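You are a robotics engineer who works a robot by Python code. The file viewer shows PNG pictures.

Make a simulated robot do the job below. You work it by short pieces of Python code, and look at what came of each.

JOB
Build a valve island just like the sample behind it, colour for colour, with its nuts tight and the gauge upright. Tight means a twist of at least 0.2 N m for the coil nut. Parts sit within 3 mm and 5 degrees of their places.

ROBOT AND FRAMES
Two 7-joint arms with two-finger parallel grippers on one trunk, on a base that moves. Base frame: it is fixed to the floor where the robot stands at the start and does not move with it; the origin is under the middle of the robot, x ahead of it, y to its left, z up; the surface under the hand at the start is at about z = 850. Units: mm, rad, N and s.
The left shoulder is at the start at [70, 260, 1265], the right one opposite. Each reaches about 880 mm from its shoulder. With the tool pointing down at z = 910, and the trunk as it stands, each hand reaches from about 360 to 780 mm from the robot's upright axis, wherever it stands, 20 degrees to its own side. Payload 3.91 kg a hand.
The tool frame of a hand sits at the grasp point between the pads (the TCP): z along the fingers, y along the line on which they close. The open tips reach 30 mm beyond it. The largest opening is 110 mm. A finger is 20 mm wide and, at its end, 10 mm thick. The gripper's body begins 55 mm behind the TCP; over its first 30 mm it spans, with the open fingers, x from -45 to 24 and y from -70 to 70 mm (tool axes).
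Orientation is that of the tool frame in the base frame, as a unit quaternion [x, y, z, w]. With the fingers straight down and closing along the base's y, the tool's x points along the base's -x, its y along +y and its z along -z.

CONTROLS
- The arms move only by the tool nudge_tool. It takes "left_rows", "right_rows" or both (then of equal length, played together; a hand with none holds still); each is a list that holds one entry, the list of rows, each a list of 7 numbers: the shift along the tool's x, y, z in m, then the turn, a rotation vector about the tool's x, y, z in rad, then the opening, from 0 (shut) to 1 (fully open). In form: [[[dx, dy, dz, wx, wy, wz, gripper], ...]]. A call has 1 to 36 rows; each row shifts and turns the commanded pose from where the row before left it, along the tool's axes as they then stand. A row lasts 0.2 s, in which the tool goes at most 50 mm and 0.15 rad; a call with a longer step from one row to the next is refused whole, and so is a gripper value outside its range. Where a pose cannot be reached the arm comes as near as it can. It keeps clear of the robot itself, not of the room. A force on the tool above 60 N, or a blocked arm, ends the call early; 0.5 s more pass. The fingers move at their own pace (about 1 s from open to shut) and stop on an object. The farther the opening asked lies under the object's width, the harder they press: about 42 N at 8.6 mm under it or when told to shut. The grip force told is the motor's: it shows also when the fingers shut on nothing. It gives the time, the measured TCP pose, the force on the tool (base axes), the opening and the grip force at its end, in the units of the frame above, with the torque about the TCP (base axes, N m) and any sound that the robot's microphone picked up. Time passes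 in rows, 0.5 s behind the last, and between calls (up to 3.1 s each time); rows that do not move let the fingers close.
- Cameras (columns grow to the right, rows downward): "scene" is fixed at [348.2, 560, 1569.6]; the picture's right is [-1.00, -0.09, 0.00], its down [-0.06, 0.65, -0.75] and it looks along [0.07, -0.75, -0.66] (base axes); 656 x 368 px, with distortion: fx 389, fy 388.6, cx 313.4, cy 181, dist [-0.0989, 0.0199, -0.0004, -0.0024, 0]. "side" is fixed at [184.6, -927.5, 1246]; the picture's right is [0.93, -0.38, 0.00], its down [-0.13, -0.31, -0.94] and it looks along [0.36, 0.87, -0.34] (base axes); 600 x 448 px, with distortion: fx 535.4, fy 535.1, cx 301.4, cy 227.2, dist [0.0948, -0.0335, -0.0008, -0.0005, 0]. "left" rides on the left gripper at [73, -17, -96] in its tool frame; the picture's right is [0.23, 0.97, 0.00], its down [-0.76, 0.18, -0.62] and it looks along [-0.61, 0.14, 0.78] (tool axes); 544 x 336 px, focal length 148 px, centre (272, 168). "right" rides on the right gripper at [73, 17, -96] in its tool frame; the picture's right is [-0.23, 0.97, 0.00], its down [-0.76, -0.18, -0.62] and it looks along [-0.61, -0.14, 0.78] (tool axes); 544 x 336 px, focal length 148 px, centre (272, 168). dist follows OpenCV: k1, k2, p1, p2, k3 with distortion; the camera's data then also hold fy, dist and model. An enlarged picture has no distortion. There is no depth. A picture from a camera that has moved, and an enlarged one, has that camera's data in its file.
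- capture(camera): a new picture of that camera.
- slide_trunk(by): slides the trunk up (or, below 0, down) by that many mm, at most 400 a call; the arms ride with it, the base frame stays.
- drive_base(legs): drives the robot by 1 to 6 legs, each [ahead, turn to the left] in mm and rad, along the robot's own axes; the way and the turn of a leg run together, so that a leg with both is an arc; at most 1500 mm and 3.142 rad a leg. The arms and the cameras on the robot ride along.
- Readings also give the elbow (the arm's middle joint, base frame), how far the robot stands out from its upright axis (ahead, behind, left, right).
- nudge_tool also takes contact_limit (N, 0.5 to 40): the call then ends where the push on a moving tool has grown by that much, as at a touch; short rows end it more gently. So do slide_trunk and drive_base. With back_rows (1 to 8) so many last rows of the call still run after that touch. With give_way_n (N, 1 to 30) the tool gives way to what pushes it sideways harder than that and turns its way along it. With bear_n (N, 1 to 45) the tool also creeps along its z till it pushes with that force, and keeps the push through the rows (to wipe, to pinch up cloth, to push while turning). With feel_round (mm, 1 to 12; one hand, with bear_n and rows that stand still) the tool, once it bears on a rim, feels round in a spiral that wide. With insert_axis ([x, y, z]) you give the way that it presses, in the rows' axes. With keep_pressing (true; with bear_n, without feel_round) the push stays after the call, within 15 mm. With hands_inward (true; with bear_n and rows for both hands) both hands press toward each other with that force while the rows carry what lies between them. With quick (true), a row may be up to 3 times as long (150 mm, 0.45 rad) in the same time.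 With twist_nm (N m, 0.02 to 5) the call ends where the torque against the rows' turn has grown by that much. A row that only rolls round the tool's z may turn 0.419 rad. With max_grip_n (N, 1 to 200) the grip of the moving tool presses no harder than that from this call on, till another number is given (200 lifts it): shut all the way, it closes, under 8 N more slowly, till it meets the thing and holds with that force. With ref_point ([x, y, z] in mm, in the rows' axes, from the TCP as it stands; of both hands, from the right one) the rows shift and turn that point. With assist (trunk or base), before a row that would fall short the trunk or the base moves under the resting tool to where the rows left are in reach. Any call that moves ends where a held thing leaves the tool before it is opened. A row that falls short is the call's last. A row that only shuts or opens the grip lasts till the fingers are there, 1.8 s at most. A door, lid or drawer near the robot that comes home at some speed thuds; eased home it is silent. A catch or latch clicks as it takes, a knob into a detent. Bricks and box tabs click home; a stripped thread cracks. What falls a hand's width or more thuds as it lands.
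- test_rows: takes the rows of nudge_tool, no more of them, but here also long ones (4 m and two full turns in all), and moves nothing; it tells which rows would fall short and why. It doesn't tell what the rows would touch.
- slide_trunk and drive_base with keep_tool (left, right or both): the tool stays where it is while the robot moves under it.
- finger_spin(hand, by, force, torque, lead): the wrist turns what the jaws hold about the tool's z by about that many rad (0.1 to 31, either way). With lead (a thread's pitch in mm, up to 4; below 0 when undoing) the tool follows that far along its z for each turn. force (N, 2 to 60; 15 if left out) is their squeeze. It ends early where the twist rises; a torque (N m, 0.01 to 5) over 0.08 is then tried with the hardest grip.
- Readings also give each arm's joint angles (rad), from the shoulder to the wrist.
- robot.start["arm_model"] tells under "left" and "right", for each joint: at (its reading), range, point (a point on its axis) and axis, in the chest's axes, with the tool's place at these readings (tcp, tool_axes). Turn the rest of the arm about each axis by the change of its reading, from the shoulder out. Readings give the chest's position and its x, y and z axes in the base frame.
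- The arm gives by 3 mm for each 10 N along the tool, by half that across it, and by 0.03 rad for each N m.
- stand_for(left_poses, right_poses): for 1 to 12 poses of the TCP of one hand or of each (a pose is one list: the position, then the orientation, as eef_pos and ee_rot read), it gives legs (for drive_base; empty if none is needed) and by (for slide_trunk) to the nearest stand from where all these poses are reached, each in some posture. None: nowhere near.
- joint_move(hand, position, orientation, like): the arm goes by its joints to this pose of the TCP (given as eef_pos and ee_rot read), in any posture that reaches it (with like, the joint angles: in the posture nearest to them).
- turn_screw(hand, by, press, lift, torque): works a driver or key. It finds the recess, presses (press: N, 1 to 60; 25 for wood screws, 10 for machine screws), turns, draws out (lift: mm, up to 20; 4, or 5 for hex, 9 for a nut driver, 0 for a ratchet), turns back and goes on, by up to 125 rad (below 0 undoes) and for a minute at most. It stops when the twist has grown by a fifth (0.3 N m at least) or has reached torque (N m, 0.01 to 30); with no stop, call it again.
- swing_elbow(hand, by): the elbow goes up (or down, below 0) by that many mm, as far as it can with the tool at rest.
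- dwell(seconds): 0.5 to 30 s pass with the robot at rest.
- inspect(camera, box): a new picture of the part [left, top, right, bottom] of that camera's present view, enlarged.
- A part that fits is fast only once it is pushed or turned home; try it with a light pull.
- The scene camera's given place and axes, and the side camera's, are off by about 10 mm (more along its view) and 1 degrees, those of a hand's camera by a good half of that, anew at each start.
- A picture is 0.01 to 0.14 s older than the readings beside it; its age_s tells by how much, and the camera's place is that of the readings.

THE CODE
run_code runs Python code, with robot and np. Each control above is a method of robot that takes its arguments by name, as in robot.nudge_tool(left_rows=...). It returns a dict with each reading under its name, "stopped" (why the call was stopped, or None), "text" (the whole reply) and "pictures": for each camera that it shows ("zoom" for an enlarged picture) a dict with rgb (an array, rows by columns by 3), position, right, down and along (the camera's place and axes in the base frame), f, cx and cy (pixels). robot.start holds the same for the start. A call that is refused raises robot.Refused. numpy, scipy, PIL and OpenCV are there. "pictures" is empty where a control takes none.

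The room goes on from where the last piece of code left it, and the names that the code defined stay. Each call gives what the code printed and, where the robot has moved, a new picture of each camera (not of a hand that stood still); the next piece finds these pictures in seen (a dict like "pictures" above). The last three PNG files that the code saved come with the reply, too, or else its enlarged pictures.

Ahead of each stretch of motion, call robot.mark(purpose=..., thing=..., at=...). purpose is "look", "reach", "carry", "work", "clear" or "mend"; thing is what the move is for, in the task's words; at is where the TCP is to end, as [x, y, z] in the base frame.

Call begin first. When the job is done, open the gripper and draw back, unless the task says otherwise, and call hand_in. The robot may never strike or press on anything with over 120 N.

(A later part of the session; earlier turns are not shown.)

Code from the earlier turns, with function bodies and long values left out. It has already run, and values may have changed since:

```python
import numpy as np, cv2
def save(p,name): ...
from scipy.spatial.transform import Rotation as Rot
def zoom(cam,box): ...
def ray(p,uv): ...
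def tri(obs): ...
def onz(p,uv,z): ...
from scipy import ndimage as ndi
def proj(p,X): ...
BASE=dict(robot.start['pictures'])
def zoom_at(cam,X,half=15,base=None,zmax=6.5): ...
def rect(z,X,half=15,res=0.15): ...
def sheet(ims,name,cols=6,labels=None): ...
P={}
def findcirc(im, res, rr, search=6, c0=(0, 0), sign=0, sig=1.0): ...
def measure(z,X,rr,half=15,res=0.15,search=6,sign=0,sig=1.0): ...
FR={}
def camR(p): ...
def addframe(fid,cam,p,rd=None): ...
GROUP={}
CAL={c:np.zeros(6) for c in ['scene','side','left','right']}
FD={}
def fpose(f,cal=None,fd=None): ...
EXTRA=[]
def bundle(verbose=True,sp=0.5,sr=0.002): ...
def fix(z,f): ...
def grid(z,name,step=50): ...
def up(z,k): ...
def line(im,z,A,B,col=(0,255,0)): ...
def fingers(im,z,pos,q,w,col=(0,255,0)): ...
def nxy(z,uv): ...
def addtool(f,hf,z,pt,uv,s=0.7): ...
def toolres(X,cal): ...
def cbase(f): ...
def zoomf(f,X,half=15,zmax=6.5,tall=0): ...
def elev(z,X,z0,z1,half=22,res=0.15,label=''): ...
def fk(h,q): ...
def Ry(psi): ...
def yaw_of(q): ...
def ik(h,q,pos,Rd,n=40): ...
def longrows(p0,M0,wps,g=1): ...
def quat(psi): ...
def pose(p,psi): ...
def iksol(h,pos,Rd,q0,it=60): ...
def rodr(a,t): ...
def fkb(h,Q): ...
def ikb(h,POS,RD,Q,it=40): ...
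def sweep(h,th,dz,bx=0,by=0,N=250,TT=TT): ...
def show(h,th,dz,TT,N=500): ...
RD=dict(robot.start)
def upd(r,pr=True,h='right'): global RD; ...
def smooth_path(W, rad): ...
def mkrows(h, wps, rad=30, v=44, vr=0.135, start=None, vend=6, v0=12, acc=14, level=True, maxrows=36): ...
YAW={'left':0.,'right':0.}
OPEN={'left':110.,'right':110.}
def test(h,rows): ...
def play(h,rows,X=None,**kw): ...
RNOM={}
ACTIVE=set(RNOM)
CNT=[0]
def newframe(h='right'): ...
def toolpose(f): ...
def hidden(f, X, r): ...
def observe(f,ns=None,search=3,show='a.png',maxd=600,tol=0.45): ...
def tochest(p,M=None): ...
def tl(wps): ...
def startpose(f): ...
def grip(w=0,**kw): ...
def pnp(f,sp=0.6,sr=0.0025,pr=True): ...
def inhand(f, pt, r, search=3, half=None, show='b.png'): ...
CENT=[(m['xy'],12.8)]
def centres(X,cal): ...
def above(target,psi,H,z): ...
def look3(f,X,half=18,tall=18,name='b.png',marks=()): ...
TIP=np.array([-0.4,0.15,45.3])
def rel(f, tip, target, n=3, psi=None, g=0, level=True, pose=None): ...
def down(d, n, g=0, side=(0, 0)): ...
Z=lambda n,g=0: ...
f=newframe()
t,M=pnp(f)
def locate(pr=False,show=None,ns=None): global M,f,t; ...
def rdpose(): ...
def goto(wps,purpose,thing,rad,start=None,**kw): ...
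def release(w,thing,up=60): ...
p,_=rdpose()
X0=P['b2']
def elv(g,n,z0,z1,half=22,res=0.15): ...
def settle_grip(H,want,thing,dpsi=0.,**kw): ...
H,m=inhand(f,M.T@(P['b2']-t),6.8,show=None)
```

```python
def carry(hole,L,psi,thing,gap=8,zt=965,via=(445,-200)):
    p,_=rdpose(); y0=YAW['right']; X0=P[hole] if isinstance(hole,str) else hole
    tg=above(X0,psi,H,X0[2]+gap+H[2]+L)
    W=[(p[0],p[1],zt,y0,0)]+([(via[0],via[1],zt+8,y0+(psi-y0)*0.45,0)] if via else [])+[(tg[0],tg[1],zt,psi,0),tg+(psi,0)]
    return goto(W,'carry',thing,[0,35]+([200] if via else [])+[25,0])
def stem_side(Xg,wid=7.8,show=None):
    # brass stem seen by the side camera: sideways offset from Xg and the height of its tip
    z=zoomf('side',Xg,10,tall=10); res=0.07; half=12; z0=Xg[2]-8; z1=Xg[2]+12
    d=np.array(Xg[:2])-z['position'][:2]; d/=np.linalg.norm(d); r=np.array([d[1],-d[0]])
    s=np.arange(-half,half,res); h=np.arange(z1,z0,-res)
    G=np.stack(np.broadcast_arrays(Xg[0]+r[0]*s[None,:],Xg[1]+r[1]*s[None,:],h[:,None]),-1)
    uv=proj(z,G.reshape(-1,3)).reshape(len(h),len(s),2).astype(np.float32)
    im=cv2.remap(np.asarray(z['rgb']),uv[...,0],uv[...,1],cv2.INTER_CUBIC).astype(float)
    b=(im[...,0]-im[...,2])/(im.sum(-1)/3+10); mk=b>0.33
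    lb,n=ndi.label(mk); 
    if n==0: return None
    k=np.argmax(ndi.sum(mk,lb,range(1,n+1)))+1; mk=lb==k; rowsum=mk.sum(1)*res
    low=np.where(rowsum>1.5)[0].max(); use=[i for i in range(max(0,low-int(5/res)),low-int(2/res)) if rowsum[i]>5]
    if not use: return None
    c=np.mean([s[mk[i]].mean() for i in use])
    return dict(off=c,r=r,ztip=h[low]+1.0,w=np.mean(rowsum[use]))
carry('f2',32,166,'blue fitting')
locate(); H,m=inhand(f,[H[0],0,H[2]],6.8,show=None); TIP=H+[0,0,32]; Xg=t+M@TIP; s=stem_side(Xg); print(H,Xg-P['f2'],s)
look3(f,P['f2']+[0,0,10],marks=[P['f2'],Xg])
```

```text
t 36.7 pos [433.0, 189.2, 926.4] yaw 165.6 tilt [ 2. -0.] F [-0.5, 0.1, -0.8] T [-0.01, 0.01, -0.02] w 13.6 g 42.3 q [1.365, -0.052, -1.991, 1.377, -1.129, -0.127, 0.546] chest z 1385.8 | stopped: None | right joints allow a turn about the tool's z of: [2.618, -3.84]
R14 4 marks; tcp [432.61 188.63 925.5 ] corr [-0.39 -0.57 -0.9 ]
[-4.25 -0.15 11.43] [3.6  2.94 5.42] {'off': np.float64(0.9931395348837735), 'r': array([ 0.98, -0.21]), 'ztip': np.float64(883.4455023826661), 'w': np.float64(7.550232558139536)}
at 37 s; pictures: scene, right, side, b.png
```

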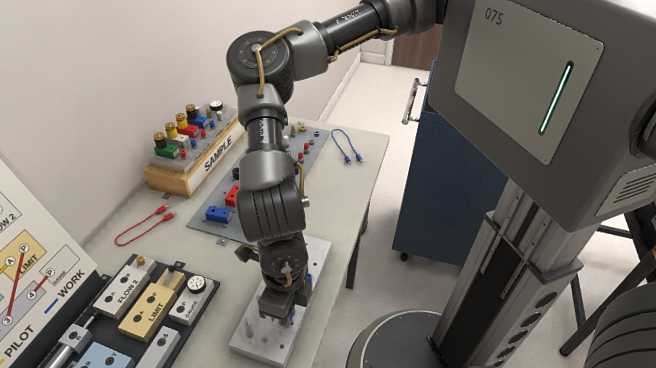

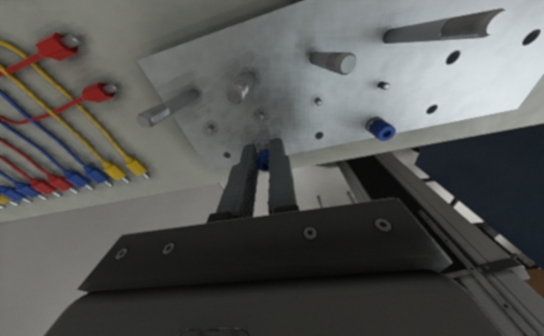

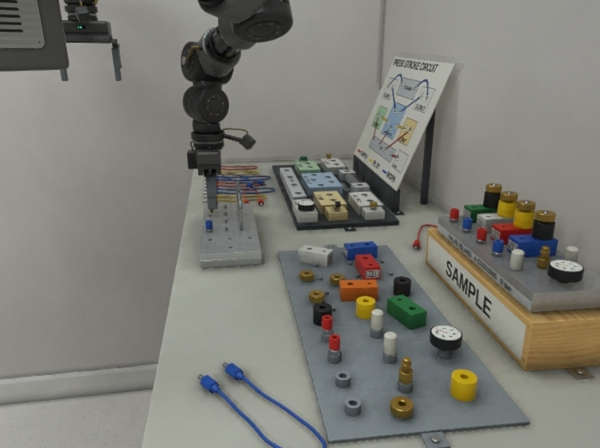

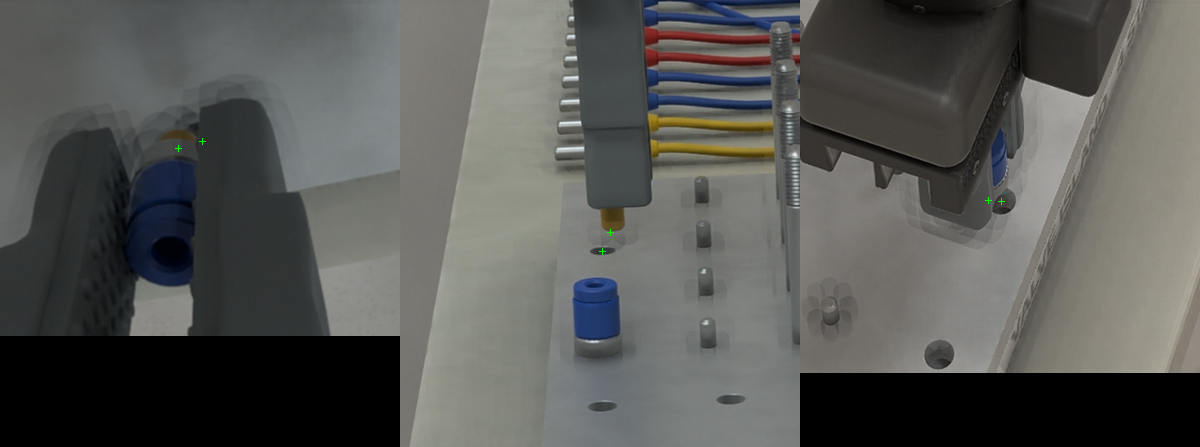

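```python
def skew(v): return np.array([[0,-v[2],v[1]],[v[2],0,-v[0]],[-v[1],v[0],0]])
CMD=dict(p=t.copy(),R=Rot.from_rotvec([-0.0025,-0.001,0]).as_matrix()@Ry(165.62),C=np.diag([1.5**2]*3+[0.003**2]*3),fresh=False)
LOG=[]
def kf_update(p,Mm,sp=1.2,sr=0.004):
    F=np.array(RD['right_ft_force']); F=F*(np.abs(F)>1.5)
    y=np.r_[p-F*[0.15,0.15,0.36]-CMD['p'],Rot.from_matrix(Mm@CMD['R'].T).as_rotvec()]
    Rn=np.diag([sp**2]*3+[sr**2]*3); K=CMD['C']@np.linalg.inv(CMD['C']+Rn); d=K@y
    CMD['p']=CMD['p']+d[:3]; CMD['R']=Rot.from_rotvec(d[3:]).as_matrix()@CMD['R']; CMD['C']=(np.eye(6)-K)@CMD['C']; CMD['fresh']=False
    return y
def play(h,rows,X=None,**kw):
    r=robot.nudge_tool(**{h+'_rows':[rows]},**kw)
    if X is not None: YAW[h]=X[-1,3]
    OPEN[h]=rows[-1][6]*110
    upd(r,h=h); LOG.append((rows,kw,{k:v for k,v in r.items() if k!='pictures'}))
    p0=CMD['p'].copy()
    for w in rows:
        CMD['p']=CMD['p']+CMD['R']@np.array(w[:3])*1000; CMD['R']=CMD['R']@Rot.from_rotvec(w[3:6]).as_matrix()
    A=np.eye(6); A[:3,3:]=-skew(CMD['p']-p0); CMD['C']=A@CMD['C']@A.T+np.diag([0.05**2]*3+[1e-4**2]*3)
    if r['stopped'] or 'bear_n' in kw:
        CMD['p'][2]=r[h+'_eef_pos'][2]+FD[f][2]-0.36*r[h+'_ft_force'][2]; CMD['C'][2,:]=0;CMD['C'][:,2]=0; CMD['C'][2,2]=4
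        if 'feel_round' in kw or 'give_way_n' in kw:
            CMD['p'][:2]=np.array(r[h+'_eef_pos'][:2])+FD[f][:2]; CMD['C'][:2,:]=0;CMD['C'][:,:2]=0; CMD['C'][0,0]=CMD['C'][1,1]=2
    CMD['fresh']=any(np.abs(w[:6]).max()>0 for w in rows) and abs(r[h+'_ft_force'][2])<2
    return r
def locate(pr=False,show=None,ns=None):
    global f,t,M
    f=newframe(); observe(f,show=show,ns=ns); t,M=pnp(f,pr=pr)
    y=np.r_[t-CMD['p'],Rot.from_matrix(M@CMD['R'].T).as_rotvec()]
    if CMD['fresh']: kf_update(t,M)
    print(f,len(FR[f]['obs']),'marks; tcp',t,'corr',FD[f][:3].round(1),'off cmd',y[:3].round(1),(y[3:]*1000).round(0))
    return t,M
def cmdpose(): return CMD['p'].copy(),CMD['R'].copy()
def goto(wps,purpose,thing,rad,start=None,**kw):
    rows,X=mkrows('right',wps,rad=rad,start=start or cmdpose(),**{**dict(v0=7,acc=10,vend=4),**kw})
    tx=test('right',rows)
    if 'every row' not in tx: raise RuntimeError(tx)
    robot.mark(purpose=purpose,thing=thing,at=[float(v) for v in wps[-1][:3]])
    return play('right',rows,X)
def shift(d,n=3,dpsi=0.,g=None,lead=1.6):
    # base-frame shift of the commanded pose; the sideways part is done first
    g=OPEN['right'] if g is None else g; rows=[];p=np.zeros(3);Mc=CMD['R']
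    for k in range(1,n+1):
        s=k/n; a=min(1,s*lead); pk=np.array(d,float)*[a,a,s]; Mk=Rot.from_euler('z',dpsi*a,degrees=True).as_matrix()@CMD['R']
        rows.append([float(u) for u in list(Mc.T@(pk-p)/1000)+list(Rot.from_matrix(Mc.T@Mk).as_rotvec())+[g/110]]); p=pk;Mc=Mk
    return rows
def down(d,n,g=0): return shift([0,0,-d],n,g=g)
def tip_err(hole,L,r=6.8,upd_=True):
    global H,TIP
    H,m=inhand(f,[H[0],0,H[2]],r,show=None)
    TIP=np.array([H[0],H[1]*0.5,H[2]+L]); Xg=t+M@TIP; s=stem_side(Xg)
    e=Xg-P[hole]
    if s is not None and abs(s['w']-7.7)<0.7 and abs(s['off'])<3:
        e[:2]+=s['r']*s['off']; e[2]=s['ztip']-P[hole][2]
    print('H',H,'model',Xg-P[hole],'side',None if s is None else (round(s['off'],2),round(s['ztip']-P[hole][2],2),round(s['w'],1)),'-> err',e)
    return e
e=tip_err('f2',32)
robot.mark(purpose='carry',thing='blue fitting',at=[float(v) for v in t-e+[0,0,2.2]])
play('right',shift(-e+[0,0,2.2],3)); locate(); e=tip_err('f2',32)
look3(f,P['f2']+[0,0,6],marks=[P['f2']])
```

```text
H [-4.26 -0.2  11.43] model [3.58 2.89 5.42] side (np.float64(1.0), np.float64(6.8), np.float64(7.5)) -> err [4.56 2.68 6.8 ]
t 37.7 pos [427.4, 186.7, 922.2] yaw 165.6 tilt [ 2. -0.] F [0.7, 0.2, 0.6] T [0.01, 0.03, -0.02] w 13.6 g 41.9 q [1.356, -0.049, -1.995, 1.388, -1.126, -0.141, 0.553] chest z 1385.7 | stopped: None | right joints allow a turn about the tool's z of: [2.618, -3.84]
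R15 4 marks; tcp [425.92 185.92 921.53] corr [-1.5 -0.8 -0.7] off cmd [-2.1 -0.   0.6] [ 2. -0.  1.]
H [-1.25 -0.71 11.44] model [-0.16 -0.32  1.46] side (np.float64(0.84), np.float64(2.49), np.float64(7.6)) -> err [ 0.66 -0.5   2.49]
at 38 s; pictures: scene, right, side, b.png
```

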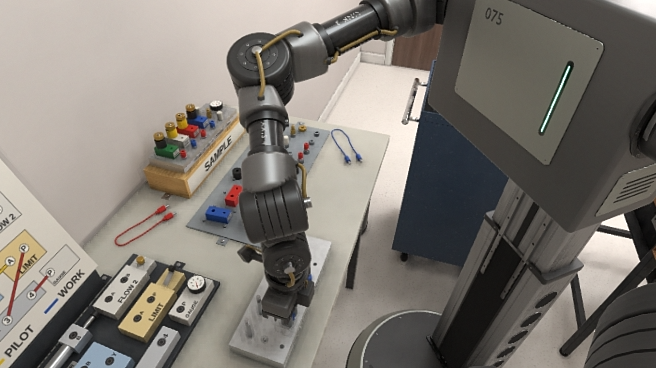

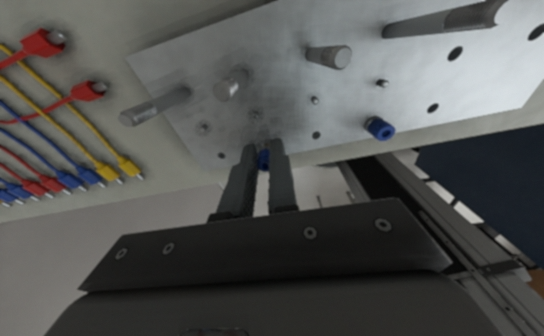

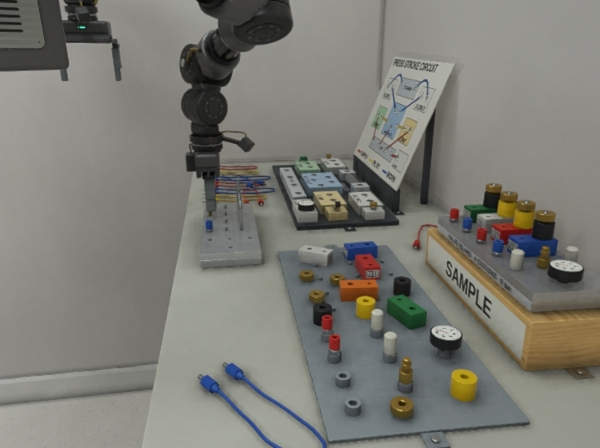

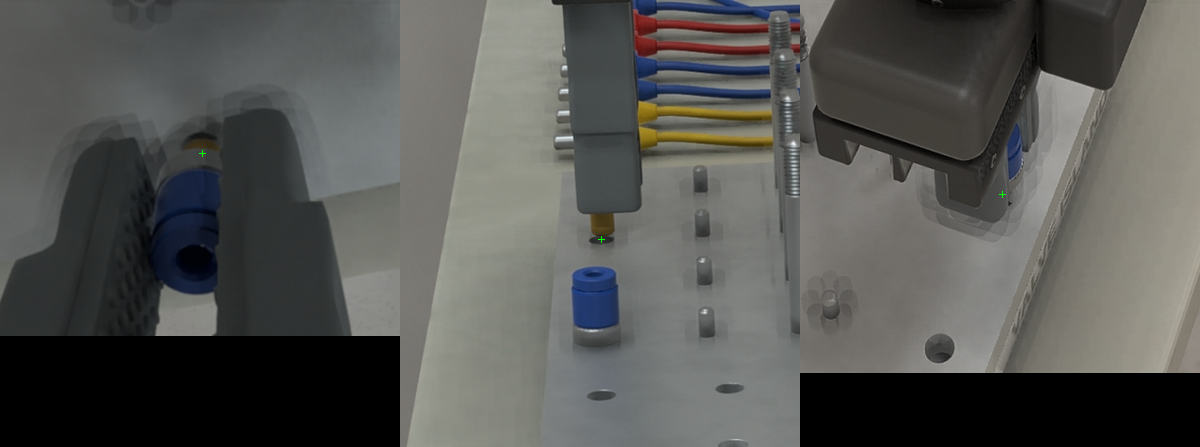

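```python
for g in ['R12','R13','R14','R15']: pnp(g); print(FR[g]['tcp'],FR[g]['pos'],Rot.from_quat(FR[g]['q']).inv().apply(FR[g]['pos']-FR[g]['tcp']))
for g in ['R0','R1','R2','R3','R4','R5','R6','R7']: print(g,Rot.from_quat(FR[g]['q']).inv().apply(FR[g]['pos']-FR[g]['tcp']))
r=robot.capture(camera='right'); print(r['text'],r.keys()); print(r['pictures']['right']['position'],RD['right_eef_pos'])
observe(f,show='a.png'); inhand(f,[-4.2,0,11.4],6.8,show='b.png')[0]
```

```text
R12 pnp {'b2': 0.11, 'gauge': 0.04, 'nut0': 0.05, 'ycoil0': 0.06} corr [-0.41  2.12  0.87] [ 0.6 -0.  -0.2]
[ 441.8 -434.2  905.2] [ 407.5 -502.6 1000.4] [ 74.95  17.01 -94.93]
R13 pnp {'nut0': 0.01, 'ycoil0': 0.02} corr [-0.24  0.18 -0.28] [0.4 0.6 0.2]
[ 440.2 -437.9  899.1] [ 406.5 -503.8  995. ] [ 71.57  17.11 -96.23]
R14 pnp {'f1': 0.07, 'f3': 0.01, 'pl': 0.03, 'sf': 0.02} corr [-0.39 -0.57 -0.9 ] [-0.1  0.3 -0. ]
[433.  189.2 926.4] [ 498.1  154.6 1023.9] [ 71.84  17.34 -97.36]
R15 pnp {'f1': 0.09, 'f3': 0.02, 'pl': 0.04, 'sf': 0.03} corr [-1.48 -0.78 -0.67] [-0.   0.8  0.8]
[427.4 186.7 922.2] [ 495.1  151.9 1019.3] [ 74.41  16.89 -96.96]
R0 [ 71.2   17.21 -96.63]
R1 [ 71.5   17.18 -97.5 ]
R2 [ 71.82  16.17 -96.64]
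R3 [ 71.76  16.57 -97.03]
R4 [ 71.67  16.6  -97.03]
R5 [ 72.38  16.99 -96.47]
R6 [ 73.7   17.18 -96.92]
R7 [ 72.51  17.76 -95.56]
taken dict_keys(['stopped', 'text', 'taken', 'pictures'])
[ 495.1  151.9 1019.3] [427.4, 186.7, 922.2]
at 38 s; pictures: a.png, b.png
```

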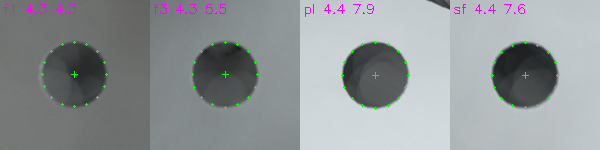

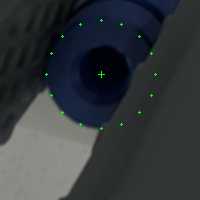

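```python
MOUNT={}
for cam in['right','left']:
    fs=[g for g in FR if FR[g]['cam']==cam]
    Rm=Rot.from_matrix([Rot.from_quat(FR[g]['q']).as_matrix().T@FR[g]['R'] for g in fs]); mR=Rm.mean()
    print(cam,((mR.inv()*Rm).as_rotvec()*1000).std(0),mR.as_matrix().T)
    MOUNT[cam]=(np.array([72.6,17. if cam=='right' else -17.,-96.5]),mR.as_matrix())
def rigid(g):
    F=FR[g]; mp,mR=MOUNT[F['cam']]; F['raw']=(F['tcp'].copy(),F['q'].copy(),F['pos'].copy(),F['R'].copy())
    Mt=Rot.from_matrix([Rot.from_quat(F['q']).as_matrix(),F['R']@mR.T]).mean(); Mm=Mt.as_matrix()
    F['tcp']=(F['tcp']+F['pos']-Mm@mp)/2; F['q']=Mt.as_quat(); F['pos']=F['tcp']+Mm@mp; F['R']=Mm@mR
for g in FR:
    if FR[g]['tcp'] is not None and 'raw' not in FR[g]: rigid(g)
def newframe(h='right'):
    r=robot.capture(camera=h); p=r['pictures'][h]; BASE[h]=p
    CNT[0]+=1; g='%s%d'%(h[0].upper(),CNT[0])
    addframe(g,h,p,RD); FR[g]['w']=RD[h+'_gripper_width']; rigid(g); return g
for g in['R4','R9','R10','R11']: FR[g]['obs']={}
CENT[:]=[(CENT[0][0],12.8)]
H,m=inhand(f,[-3,0,11.4],6.8,show=None); CENT.append((m['xy'],11.4))
OLD={g:FR.pop(g) for g in['R9','R10','R11']}
FR['R4']['obs']=dict(FR['R3']['obs']); FR['R4']['obs']={}
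def bundle2():
    e=FR.pop('R4'); global FR4; FR4=e
    return bundle(sp=0.7,sr=0.002)
def centres(X,cal):
    mp,mR=MOUNT['right']; d=cal['right']; Rm=mR@Rot.from_rotvec(d[3:]).as_matrix(); o=mp+mR@d[:3]; out=[]
    for xy,zt in CENT:
        v=Rm@np.r_[xy,1]; out.append((o+v*(zt-o[2])/v[2])[1]/0.2)
    return np.array(out)
EXTRA[-1]=centres
sd=bundle2(); print(toolres(None,CAL).reshape(-1,2).round(1).tolist(),centres(None,CAL)*0.2)
t,M=toolpose(f); H=np.array([-3,0,11.4]); e=tip_err('f2',32); print(t,P['f2'],P['f4'],P['b2'])
```

```text
right [1.07 1.5  1.7 ] [[-0.23  0.97 -0.  ]
 [-0.76 -0.18 -0.62]
 [-0.61 -0.14  0.78]]
left [0. 0. 0.] [[ 0.23  0.97  0.  ]
 [-0.76  0.18 -0.62]
 [-0.61  0.14  0.78]]
scene [-5.3 -6.  -1.1] [-6.8  8.3  1.1] sd [1.1 0.8 1. ]
side [ 2.4 -6.2  7.6] [-0.1 -1.3  2.6] sd [0.9 0.7 0.8]
left [-0.1 -3.2  8. ] [-0.8  3.4  2.8] sd [0.7 0.7 0.7]
right [ 8.  -3.8  8.3] [  2.4 -10.3  -0.9] sd [0.2 0.4 0.5]
scene 31 rms 0.09 max 0.23 nut1 
side 31 rms 0.05 max 0.10 kcoil0 
L0 8 rms 0.04 max 0.07 f4 (array([-0.1,  0.2,  0.2]), array([ 0.5, -0. ,  0. ]))
R0 20 rms 0.08 max 0.16 r1 (array([ 0.3, -0. , -0.5]), array([ 0.5,  1. , -0.2]))
R1 24 rms 0.07 max 0.17 nut1 (array([-0.2,  0.3,  0.6]), array([1.2, 0.1, 0.4]))
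R2 5 rms 0.06 max 0.09 ycoil0 (array([-0.2, -0.3,  0.7]), array([-0.1, -0.4, -0.4]))
R3 3 rms 0.04 max 0.05 nut0 (array([ 0.7, -0.1,  0.6]), array([-0.1, -0.2, -0.3]))
R5 7 rms 0.04 max 0.06 f1 (array([ 0.6, -0.3,  0.1]), array([ 0.7, -0.4,  0.9]))
R6 7 rms 0.03 max 0.04 ga (array([ 0.4,  0.3, -0.6]), array([-0. , -0.1, -0.8]))
R7 7 rms 0.03 max 0.04 f3 (array([-0.8,  0.4,  1. ]), array([ 0.3,  0.1, -0.5]))
R8 7 rms 0.02 max 0.03 ga (array([-0.1,  0.2, -0.4]), array([ 0.1,  0.1, -0.1]))
R12 4 rms 0.06 max 0.08 b2 (array([-0.5,  0.1,  0.3]), array([ 0.1, -0.2, -0.4]))
R13 2 rms 0.03 max 0.04 ycoil0 (array([-0.2,  0.1, -0.3]), array([ 0.2,  0.3, -0.1]))
R14 4 rms 0.04 max 0.04 f3 (array([-0.2, -0.5, -0.4]), array([0.2, 0. , 0.3]))
R15 4 rms 0.04 max 0.05 f3 (array([ 0. , -0.7, -0.4]), array([ 0.2, -0. ,  0.6]))
[[0.0, -0.7], [0.5, 0.3], [-1.3, -0.3], [-1.5, 0.4], [0.3, -0.5], [0.4, 0.6], [0.1, -0.8], [-1.2, 0.3], [-0.7, -0.2], [0.2, -0.8], [-0.3, -0.4], [0.7, -0.6]] [ 0.03 -0.06]
H [-4.01 -0.11 11.4 ] model [ 0.18 -0.1   1.32] side (np.float64(0.42), np.float64(2.35), np.float64(7.5)) -> err [ 0.59 -0.19  2.35]
[428.37 185.89 922.04] [424.45 187.08 877.31] [400.52  89.95 877.31] [ 440.73 -433.44  887.96]
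at 38 s; pictures: 449_zoom.png, 450_zoom.png, 451_zoom.png
```

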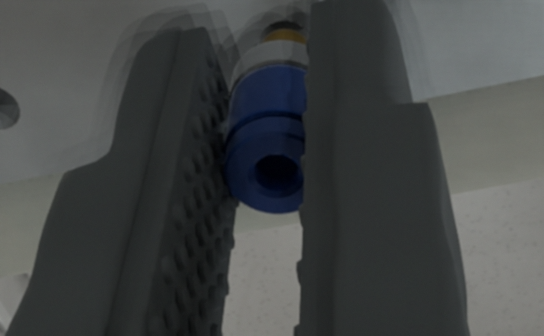

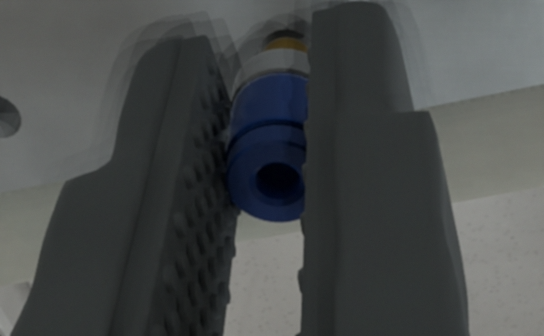

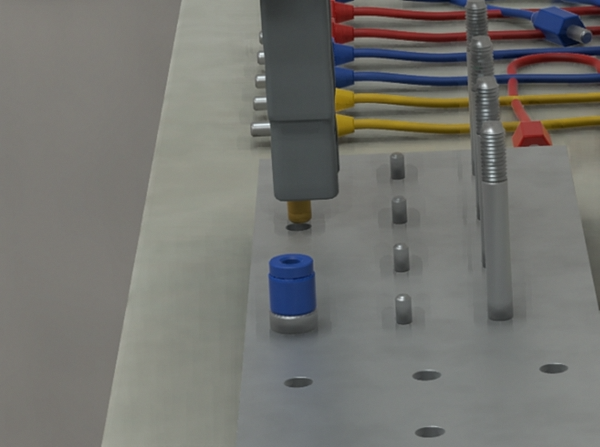

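```python
CMD['p']=t.copy(); CMD['C'][:3,:]=0;CMD['C'][:,:3]=0; CMD['C'][:3,:3]=np.eye(3)*1.0
def zread(): return RD['right_eef_pos'][2]
def seat(e,thing,depth=5.5,force=25,pull=True):
    z0=zread(); robot.mark(purpose='work',thing=thing,at=[float(v) for v in t-e-[0,0,10]])
    n=int(np.ceil((e[2]+depth)/2.2))
    r=play('right',shift([-e[0],-e[1],-e[2]-depth],n,lead=max(1.6,n*1.8/max(e[2]-0.8,1.8))),contact_limit=8)
    d=z0-zread()-e[2]; print('depth about',round(d,1))
    if r['stopped'] and d<3.5: return False
    r=play('right',Z(4),bear_n=force); print('depth about',round(z0-zread()-e[2],1))
    if 'snap' not in r['text'] and 'click' not in r['text']: return False
    if pull:
        z1=zread(); r=play('right',down(-(r['right_ft_force'][2]*0.4+2.2),4)+Z(2)); print('rose',round(zread()-z1,1),'pull',r['right_ft_force'][2])
        return r['right_ft_force'][2]<-3 and zread()-z1<2
    return True
ok=seat(e,'blue fitting'); print(ok)
locate(); print(inhand(f,[H[0],0,H[2]],6.8,show='b.png')[1]['Y']-P['f2'])
```

```text
t 38.9 pos [427.6, 186.5, 916.2] yaw 165.6 tilt [5. 5.] F [2.4, 1.5, 4.3] T [0.04, -0.05, 0.01] w 13.6 g 42.1 q [1.342, -0.051, -2.0, 1.377, -1.115, -0.152, 0.545] chest z 1385.8 | stopped: None | right joints allow a turn about the tool's z of: [2.618, -3.84]
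depth about 3.6
t 39.9 pos [426.9, 187.4, 910.1] yaw 165.6 tilt [5. 5.] F [1.5, -0.7, 20.3] T [0.01, 0.05, -0.01] w 13.6 g 42.1 q [1.33, -0.056, -2.007, 1.353, -1.107, -0.152, 0.529] chest z 1385.0 | stopped: None | right joints allow a turn about the tool's z of: [2.618, -3.84] heard: snap
depth about 9.7
t 41.2 pos [426.9, 187.7, 910.2] yaw 165.6 tilt [ 4. -2.] F [1.8, 2.4, -4.7] T [0.13, -0.04, -0.02] w 13.6 g 42.0 q [1.332, -0.058, -2.004, 1.356, -1.117, -0.15, 0.536] chest z 1385.1 | stopped: None | right joints allow a turn about the tool's z of: [2.618, -3.84]
rose 0.1 pull -4.7
True
R16 4 marks; tcp [427.82 186.51 909.88] corr [-0.1 -0.6 -0.2] off cmd [ 0.   0.4 -2.8] [-1. -2. -1.]
[-0.47  0.52 21.16]
at 41 s; pictures: scene, right, side, b.png
```

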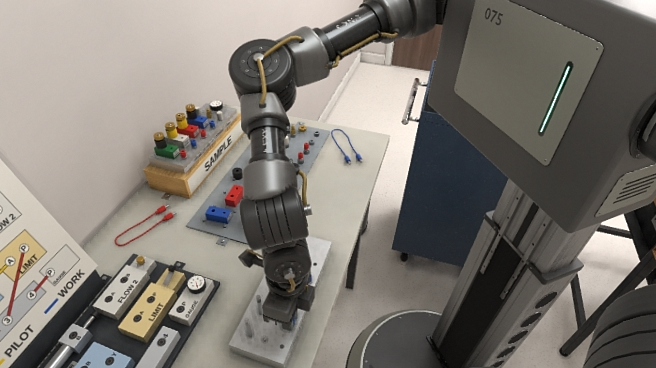

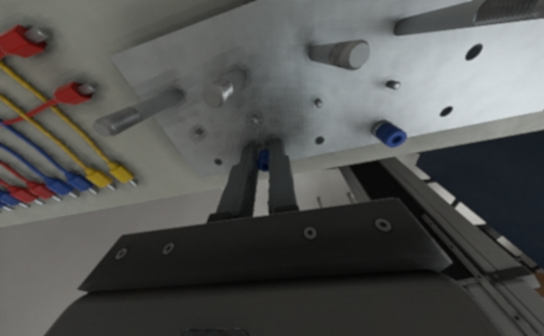

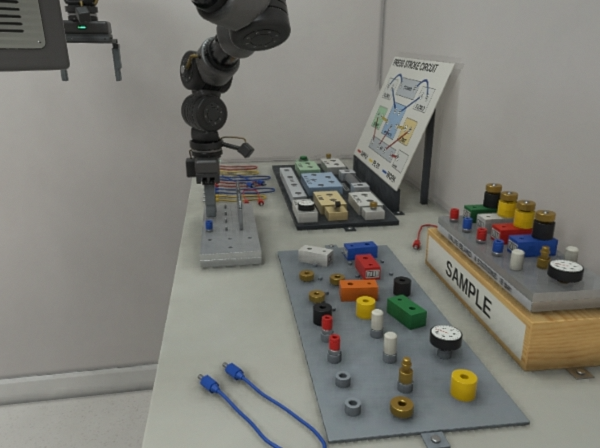

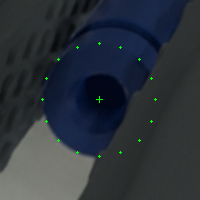

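```python
ACTIVE.discard('f2')
U=(P['sr']-P['sf']); U[2]=0; U/=np.linalg.norm(U); Vv=P['f1']-P['ga']; Vv=P['f1']-P['f4']; Vv[2]=0; Vv/=np.linalg.norm(Vv); print(U,Vv,np.degrees(np.arctan2(Vv[1],Vv[0])))
for i in range(1,5):
    P['st%d'%i]=P['f%d'%i]+64*np.array([Vv[1],-Vv[0],0])+[0,0,62.7]; RNOM['st%d'%i]=2.9; GROUP['st%d'%i]='stud'
STS=['st1','st2','st3','st4']
observe(f,STS,search=2,show='a.png'); observe('scene',['st4'],search=2,show='b.png',maxd=2000)
release(28,'blue fitting')
p,_=cmdpose(); X0=P['r1']
goto([(p[0],p[1],965,166,28),(445,-150,972,121,28),(X0[0],X0[1],962,76,28),(X0[0],X0[1],902.5,76,28)],'reach','red fitting',[0,30,200,35,0])
locate(); H,m=inhand(f,M.T@(P['r1']-t),6.8,show=None); print(H,m['Y']-P['r1'])
observe('scene',STS,search=2,show='b.png',maxd=2000)
```

```text
[ 0.97 -0.24  0.  ] [0.24 0.97 0.  ] 76.16095328700527
t 42.5 pos [426.2, 185.2, 909.9] yaw 165.5 tilt [4. 1.] F [-0.2, 0.4, 1.0] T [-0.01, 0.0, 0.0] w 28.5 g 0.0 q [1.33, -0.056, -2.004, 1.36, -1.115, -0.155, 0.538] chest z 1385.2 | stopped: None | right joints allow a turn about the tool's z of: [2.618, -3.84]
t 46.8 pos [453.4, -385.2, 902.0] yaw 76.0 tilt [-2. -1.] F [-0.1, 0.0, -0.2] T [0.01, 0.0, -0.02] w 28.5 g 0.1 q [1.159, 1.456, -2.065, 1.92, -0.712, -0.316, 0.997] chest z 1384.6 | stopped: None | right joints allow a turn about the tool's z of: [1.92, -4.014]
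R17 3 marks; tcp [ 452.6  -386.19  901.6 ] corr [-0.5 -0.5 -0.2] off cmd [-0.1 -1.3 -0.9] [-1.  1.  0.]
[-1.27  0.16 13.62] [0.04 0.01 0.  ]
at 47 s; pictures: scene, right, side, a.png, b.png
```

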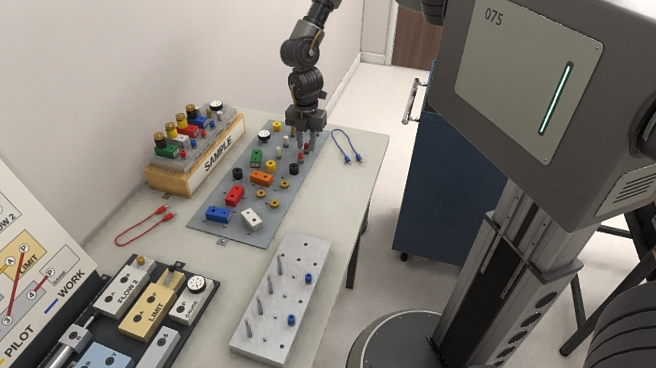

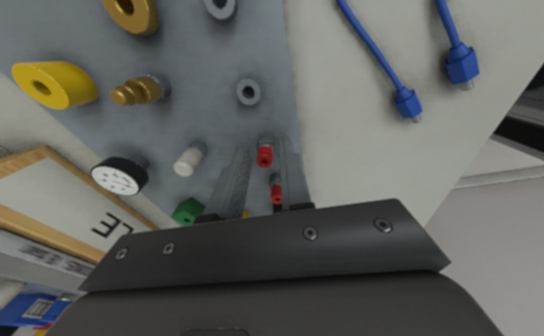

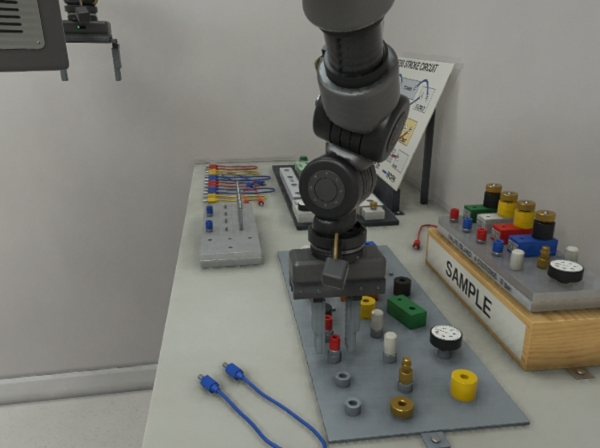

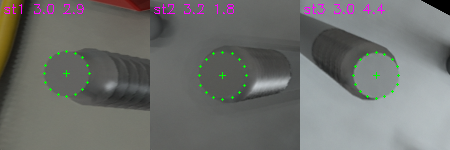

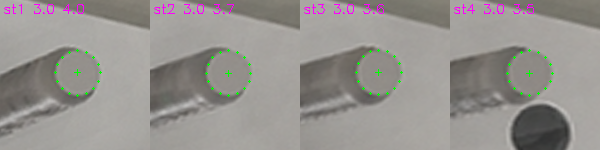

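```python
def settle_grip(H,want,thing,dpsi=0.,tol=(2.0,0.8,2.0),**kw):
    d=(np.array(H)-want); rows=[]
    if (np.abs(d)>tol).any() or abs(dpsi)>1.0:
        rows=shift(M@d,2,dpsi=dpsi)
    else: d=d*0
    robot.mark(purpose='reach',thing=thing,at=[float(v) for v in t+M@d])
    return play('right',rows+[[0,0,0,0,0,0,0]],**kw)
def carry(hole,L,psi,thing,gap=5,zt=965,via=(445,-200)):
    p,_=cmdpose(); y0=YAW['right']; X0=P[hole] if isinstance(hole,str) else hole
    tg=above(X0,psi,[H[0],0],X0[2]+gap+H[2]+L)
    W=[(p[0],p[1],zt,y0,0)]+([(via[0],via[1],zt+8,y0+(psi-y0)*0.45,0)] if via else [])+[(tg[0],tg[1],zt,psi,0),tg+(psi,0)]
    return goto(W,'carry',thing,[0,35]+([200] if via else [])+[25,0])
for n in STS: RNOM[n]=3.0
sd=bundle2(); print([P[n] for n in STS]); ACTIVE|=set(STS)
settle_grip(H,[0,0,13],'red fitting'); ACTIVE.discard('r1')
locate(); H,m=inhand(f,M.T@(P['r1']-t),6.8,show=None); print(H,m['Y']-P['r1'])
assert 12.5<RD['right_gripper_width']<14.5
carry('f3',31.3,166,'red fitting',via=(445,-150))
locate(pr=True); e=tip_err('f3',31.3)
look3(f,P['f3']+[0,0,6],marks=[P['f3']])
```

```text
Traceback (most recent call last):
  File "code43", line 15, in <module>
    sd=bundle2(); print([P[n] for n in STS]); ACTIVE|=set(STS)
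  File "code40", line 24, in bundle2
    e=FR.pop('R4'); global FR4; FR4=e
KeyError: 'R4'
at 47 s; pictures: none, as the robot has not moved
```

```python
sd=bundle(sp=0.7); print([P[n] for n in STS]); ACTIVE|=set(STS)
t,M=toolpose(f)
settle_grip(H,[0,0,13],'red fitting'); ACTIVE.discard('r1')
locate(); H,m=inhand(f,M.T@(P['r1']-t),6.8,show=None); print(H,m['Y']-P['r1'])
assert 12.5<RD['right_gripper_width']<14.5
carry('f3',31.3,166,'red fitting',via=(445,-150))
locate(pr=True); e=tip_err('f3',31.3)
look3(f,P['f3']+[0,0,6],marks=[P['f3']])
```

```text
scene [-5.2 -5.9 -1.2] [-6.7  8.2  1.2] sd [1.  0.8 0.9]
side [ 2.4 -6.2  7.6] [-0.  -1.3  2.4] sd [0.9 0.7 0.8]
left [-0.1 -3.2  8. ] [-1.   3.6  2.8] sd [0.7 0.7 0.7]
right [ 8.  -3.9  8.2] [  2.  -10.3  -0.9] sd [0.2 0.4 0.5]
scene 35 rms 0.08 max 0.23 nut1 
side 31 rms 0.05 max 0.10 kcoil0 
L0 8 rms 0.04 max 0.07 f4 (array([-0.1,  0.2,  0.2]), array([ 0.6, -0. ,  0. ]))
R0 20 rms 0.08 max 0.18 r1 (array([ 0.3,  0. , -0.5]), array([ 0.5,  1.1, -0.1]))
R1 24 rms 0.07 max 0.17 nut1 (array([-0.2,  0.4,  0.6]), array([1.2, 0.2, 0.5]))
R2 5 rms 0.06 max 0.09 ycoil0 (array([-0.1, -0.3,  0.7]), array([-0.1, -0.5, -0.3]))
R3 3 rms 0.04 max 0.05 nut0 (array([0.8, 0. , 0.6]), array([-0.1, -0.2, -0.3]))
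R5 7 rms 0.04 max 0.06 f1 (array([ 0.6, -0.2,  0.1]), array([ 0.8, -0.4,  0.9]))
R6 7 rms 0.03 max 0.04 ga (array([ 0.4,  0.4, -0.6]), array([-0. , -0.1, -0.8]))
R7 7 rms 0.03 max 0.05 f3 (array([-0.8,  0.5,  1. ]), array([ 0.4,  0.1, -0.5]))
R8 7 rms 0.02 max 0.03 ga (array([-0.1,  0.3, -0.3]), array([ 0.1,  0.1, -0.1]))
R12 4 rms 0.05 max 0.07 b2 (array([-0.4,  0.2,  0.3]), array([ 0.1, -0.2, -0.2]))
R13 2 rms 0.03 max 0.04 ycoil0 (array([-0.1,  0.2, -0.3]), array([0.2, 0.3, 0. ]))
R14 4 rms 0.03 max 0.04 f3 (array([-0.2, -0.4, -0.3]), array([0.2, 0. , 0.3]))
R15 4 rms 0.04 max 0.04 f3 (array([ 0. , -0.6, -0.3]), array([ 0.2, -0. ,  0.6]))
R16 7 rms 0.04 max 0.06 st2 (array([-0. , -0.5, -0.1]), array([-0.1,  0.2,  0. ]))
R17 3 rms 0.04 max 0.05 gauge (array([-0.4, -0.4, -0.1]), array([ 0.1, -0. , -0.6]))
[array([498.69, 220.47, 940.86]), array([486.65, 171.8 , 940.84]), array([474.82, 123.34, 940.86]), array([462.82,  74.68, 940.85])]
t 47.6 pos [453.2, -385.7, 902.1] yaw 76.0 tilt [-2. -1.] F [0.1, -0.4, 0.9] T [0.02, 0.01, -0.01] w 12.8 g 41.3 q [1.162, 1.457, -2.063, 1.922, -0.716, -0.316, 0.998] chest z 1384.6 | stopped: None | right joints allow a turn about the tool's z of: [1.92, -4.014]
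R18 2 marks; tcp [ 453.16 -385.91  902.52] corr [-0.1 -0.1  0. ] off cmd [ 0.5 -0.5  0.7] [-2.  2. -0.]
[-1.06  0.13 14.5 ] [ 0.48 -0.    0.  ]
t 51.8 pos [413.7, 137.8, 928.5] yaw 166.0 tilt [ 4. -2.] F [-0.9, 0.1, 0.6] T [0.01, 0.02, 0.02] w 12.8 g 42.0 q [1.344, 0.066, -1.962, 1.616, -1.18, -0.246, 0.642] chest z 1384.4 | stopped: None | right joints allow a turn about the tool's z of: [2.443, -3.84]
R19 pnp {'f1': 0.02, 'ga': 0.02, 'pl': 0.01, 'sf': 0.01, 'st1': 0.05, 'st2': 0.06, 'st4': 0.06} corr [-0.22  0.38 -0.38] [-0.1  0.4 -0.6]
R19 7 marks; tcp [413.02 138.06 927.77] corr [-0.2  0.4 -0.4] off cmd [-0.5 -0.3 -0.4] [-2. -5. -1.]
H [-1.1  0.1 14.5] model [-0.35 -0.4   4.61] side (np.float64(-0.35), np.float64(8.72), np.float64(7.4)) -> err [-0.69 -0.33  8.72]
at 52 s; pictures: scene, right, side, b.png
```

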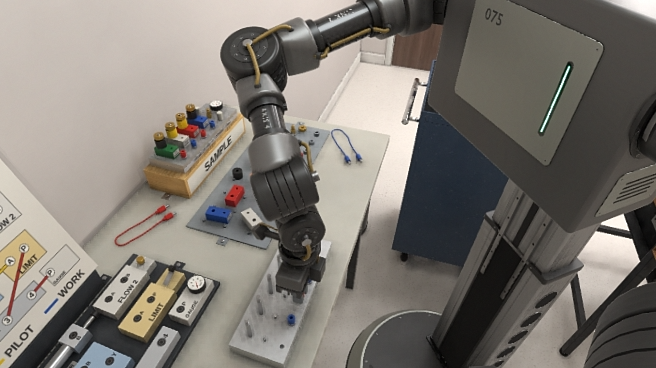

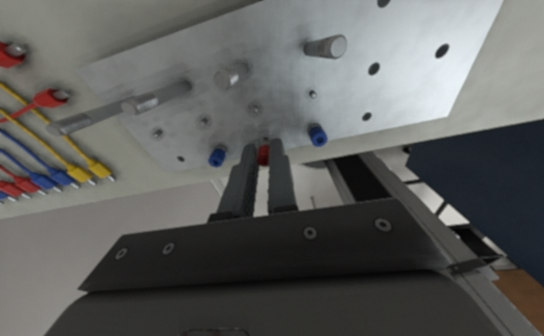

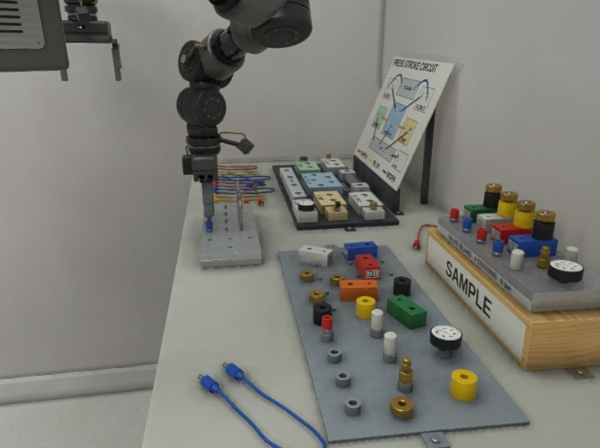

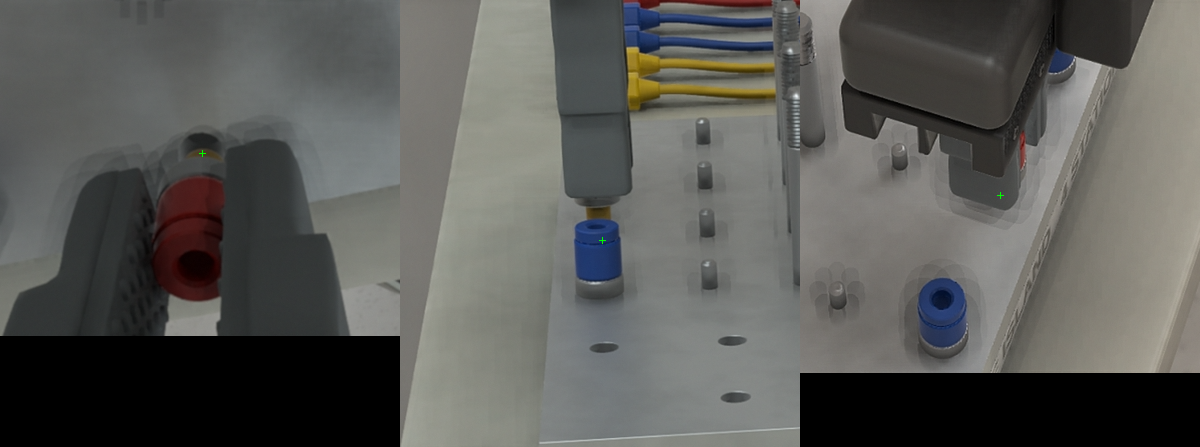

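```python
e=np.array([-0.6,-0.35,4.6])
ok=seat(e,'red fitting'); print(ok)
locate(); print(inhand(f,[H[0],0,H[2]],6.8,show='b.png')[1]['Y']-P['f3'])
```

```text
t 53.3 pos [412.8, 139.6, 918.8] yaw 166.0 tilt [ 4. -2.] F [-0.2, -0.4, 4.7] T [-0.03, 0.02, -0.02] w 12.8 g 42.1 q [1.33, 0.061, -1.969, 1.59, -1.168, -0.251, 0.621] chest z 1384.5 | stopped: None | right joints allow a turn about the tool's z of: [2.443, -3.84]
depth about 5.1
t 54.3 pos [413.8, 138.7, 913.5] yaw 166.0 tilt [ 1. -4.] F [0.6, -2.0, 20.9] T [-0.1, -0.02, 0.01] w 12.8 g 42.0 q [1.318, 0.059, -1.972, 1.564, -1.157, -0.248, 0.599] chest z 1384.6 | stopped: None | right joints allow a turn about the tool's z of: [2.443, -3.84] heard: snap
depth about 10.4
t 55.6 pos [413.9, 138.7, 913.5] yaw 166.0 tilt [-2. -4.] F [-1.4, 0.4, -3.1] T [-0.01, -0.01, 0.02] w 12.8 g 42.2 q [1.318, 0.061, -1.969, 1.573, -1.161, -0.25, 0.604] chest z 1382.5 | stopped: None | right joints allow a turn about the tool's z of: [2.443, -3.84]
rose 0.0 pull -3.1
True
R20 8 marks; tcp [414.11 138.68 913.89] corr [-0.3  0.1  0.1] off cmd [ 0.1  0.1 -2.3] [-5.  4.  0.]
[ 0.44  0.14 22.03]
at 56 s; pictures: scene, right, side, b.png
```

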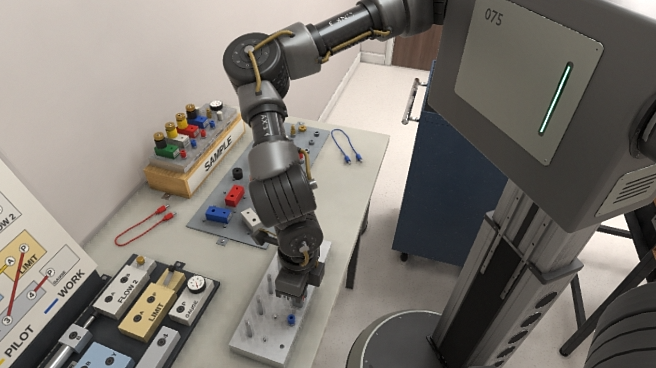

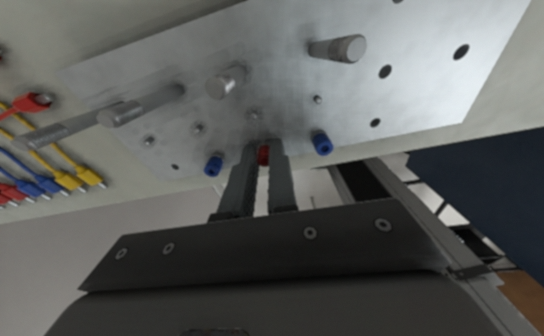

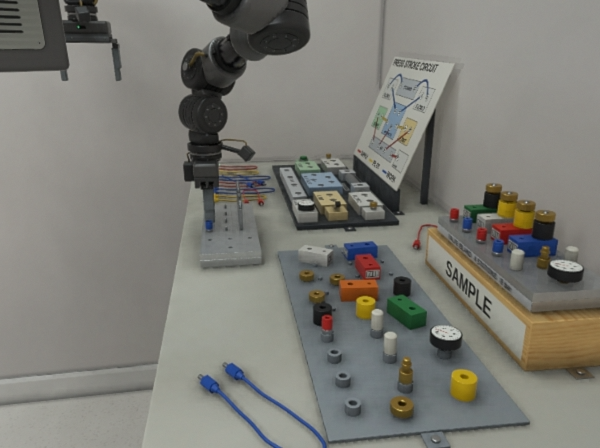

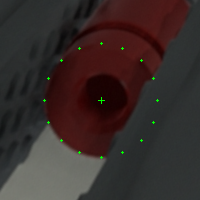

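```python
def seat(e,thing,depth=5.5,force=25,pull=True):
    z0=zread(); robot.mark(purpose='work',thing=thing,at=[float(v) for v in t-e-[0,0,10]])
    n=int(np.ceil((e[2]+depth)/2.2))
    r=play('right',shift([-e[0],-e[1],-e[2]-depth],n,lead=max(1.6,n*1.8/max(e[2]-0.8,1.8))),contact_limit=8)
    d=z0-zread()-e[2]; print('depth about',round(d,1))
    if r['stopped'] and d<3.5: return False
    r=play('right',Z(4),bear_n=force); print('depth about',round(z0-zread()-e[2],1))
    if 'snap' not in r['text'] and 'click' not in r['text']: return False
    if pull:
        z1=zread(); r=play('right',down(-(r['right_ft_force'][2]*0.4+3.0),4)+Z(2)); print('rose',round(zread()-z1,1),'pull',r['right_ft_force'][2])
        return r['right_ft_force'][2]<-3 and zread()-z1<2
    return True
ACTIVE.discard('f3')
release(28,'red fitting')
p,_=cmdpose(); X0=P['r2']
goto([(p[0],p[1],965,166,28),(448,-130,972,121,28),(X0[0],X0[1],962,76,28),(X0[0],X0[1],901.5,76,28)],'reach','red fitting',[0,30,200,35,0])
locate(); H,m=inhand(f,M.T@(P['r2']-t),6.8,show=None); print(H,m['Y']-P['r2'])
assert np.linalg.norm(m['Y']-P['r2'])<1.2 and abs(H[0])<4 and abs(H[1])<4
settle_grip(H,[0,0,13],'red fitting'); ACTIVE.discard('r2')
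locate(); H,m=inhand(f,M.T@(P['r2']-t),6.8,show=None); print(H,m['Y']-P['r2'])
assert 12.3<RD['right_gripper_width']<14.5
carry('f1',31.5,166,'red fitting',via=(452,-100))
locate(pr=True); e=tip_err('f1',31.5)
look3(f,P['f1']+[0,0,6],marks=[P['f1']])
```

```text
t 56.2 pos [413.2, 139.4, 913.9] yaw 166.0 tilt [-2. -4.] F [0.0, 0.1, -0.6] T [0.01, 0.03, 0.01] w 28.0 g 0.2 q [1.319, 0.061, -1.969, 1.573, -1.161, -0.248, 0.604] chest z 1382.7 | stopped: None | right joints allow a turn about the tool's z of: [2.443, -3.84]
t 60.4 pos [463.3, -336.4, 900.6] yaw 76.2 tilt [0. 0.] F [0.9, -0.5, -0.4] T [-0.02, 0.04, -0.03] w 28.0 g 0.0 q [1.18, 1.34, -2.051, 1.944, -0.768, -0.365, 1.133] chest z 1387.8 | stopped: None | right joints allow a turn about the tool's z of: [1.745, -4.189]
R21 4 marks; tcp [ 464.72 -336.99  900.92] corr [ 0.4 -0.4  0.3] off cmd [-0.1 -0.8 -0.6] [-0. -1.  3.]
[-0.77  0.06 12.85] [ 0.03 -0.    0.  ]
t 61.1 pos [463.4, -336.4, 900.5] yaw 76.2 tilt [0. 0.] F [0.0, -0.1, -0.2] T [-0.02, 0.01, 0.03] w 13.3 g 42.2 q [1.18, 1.34, -2.051, 1.944, -0.768, -0.363, 1.131] chest z 1387.8 | stopped: None | right joints allow a turn about the tool's z of: [1.745, -4.189]
R22 3 marks; tcp [ 464.85 -336.91  900.82] corr [ 0.3 -0.4  0.3] off cmd [-0.  -0.5 -0.2] [-0. -0.  3.]
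[-0.89 -0.23 12.75] [0.46 0.12 0.  ]
t 65.8 pos [438.0, 236.1, 926.6] yaw 166.0 tilt [-4.  0.] F [-0.5, 0.0, 0.5] T [0.0, 0.01, -0.03] w 13.3 g 41.9 q [1.365, -0.187, -2.025, 1.138, -1.112, -0.014, 0.463] chest z 1386.9 | stopped: None | right joints allow a turn about the tool's z of: [2.793, -3.84]
R23 pnp {'st1': 0.12, 'st2': 0.23} corr [-1.27  0.72  0.81] [-0.7 -0.9 -1.7]
R23 2 marks; tcp [436.55 236.99 926.9 ] corr [-1.3  0.7  0.8] off cmd [-0.8  1.5  0.3] [ 0.  2. -2.]
H [-0.62  0.1  12.75] model [-0.6   1.35  5.3 ] side None -> err [-0.6   1.35  5.3 ]
at 66 s; pictures: scene, right, side, b.png
```

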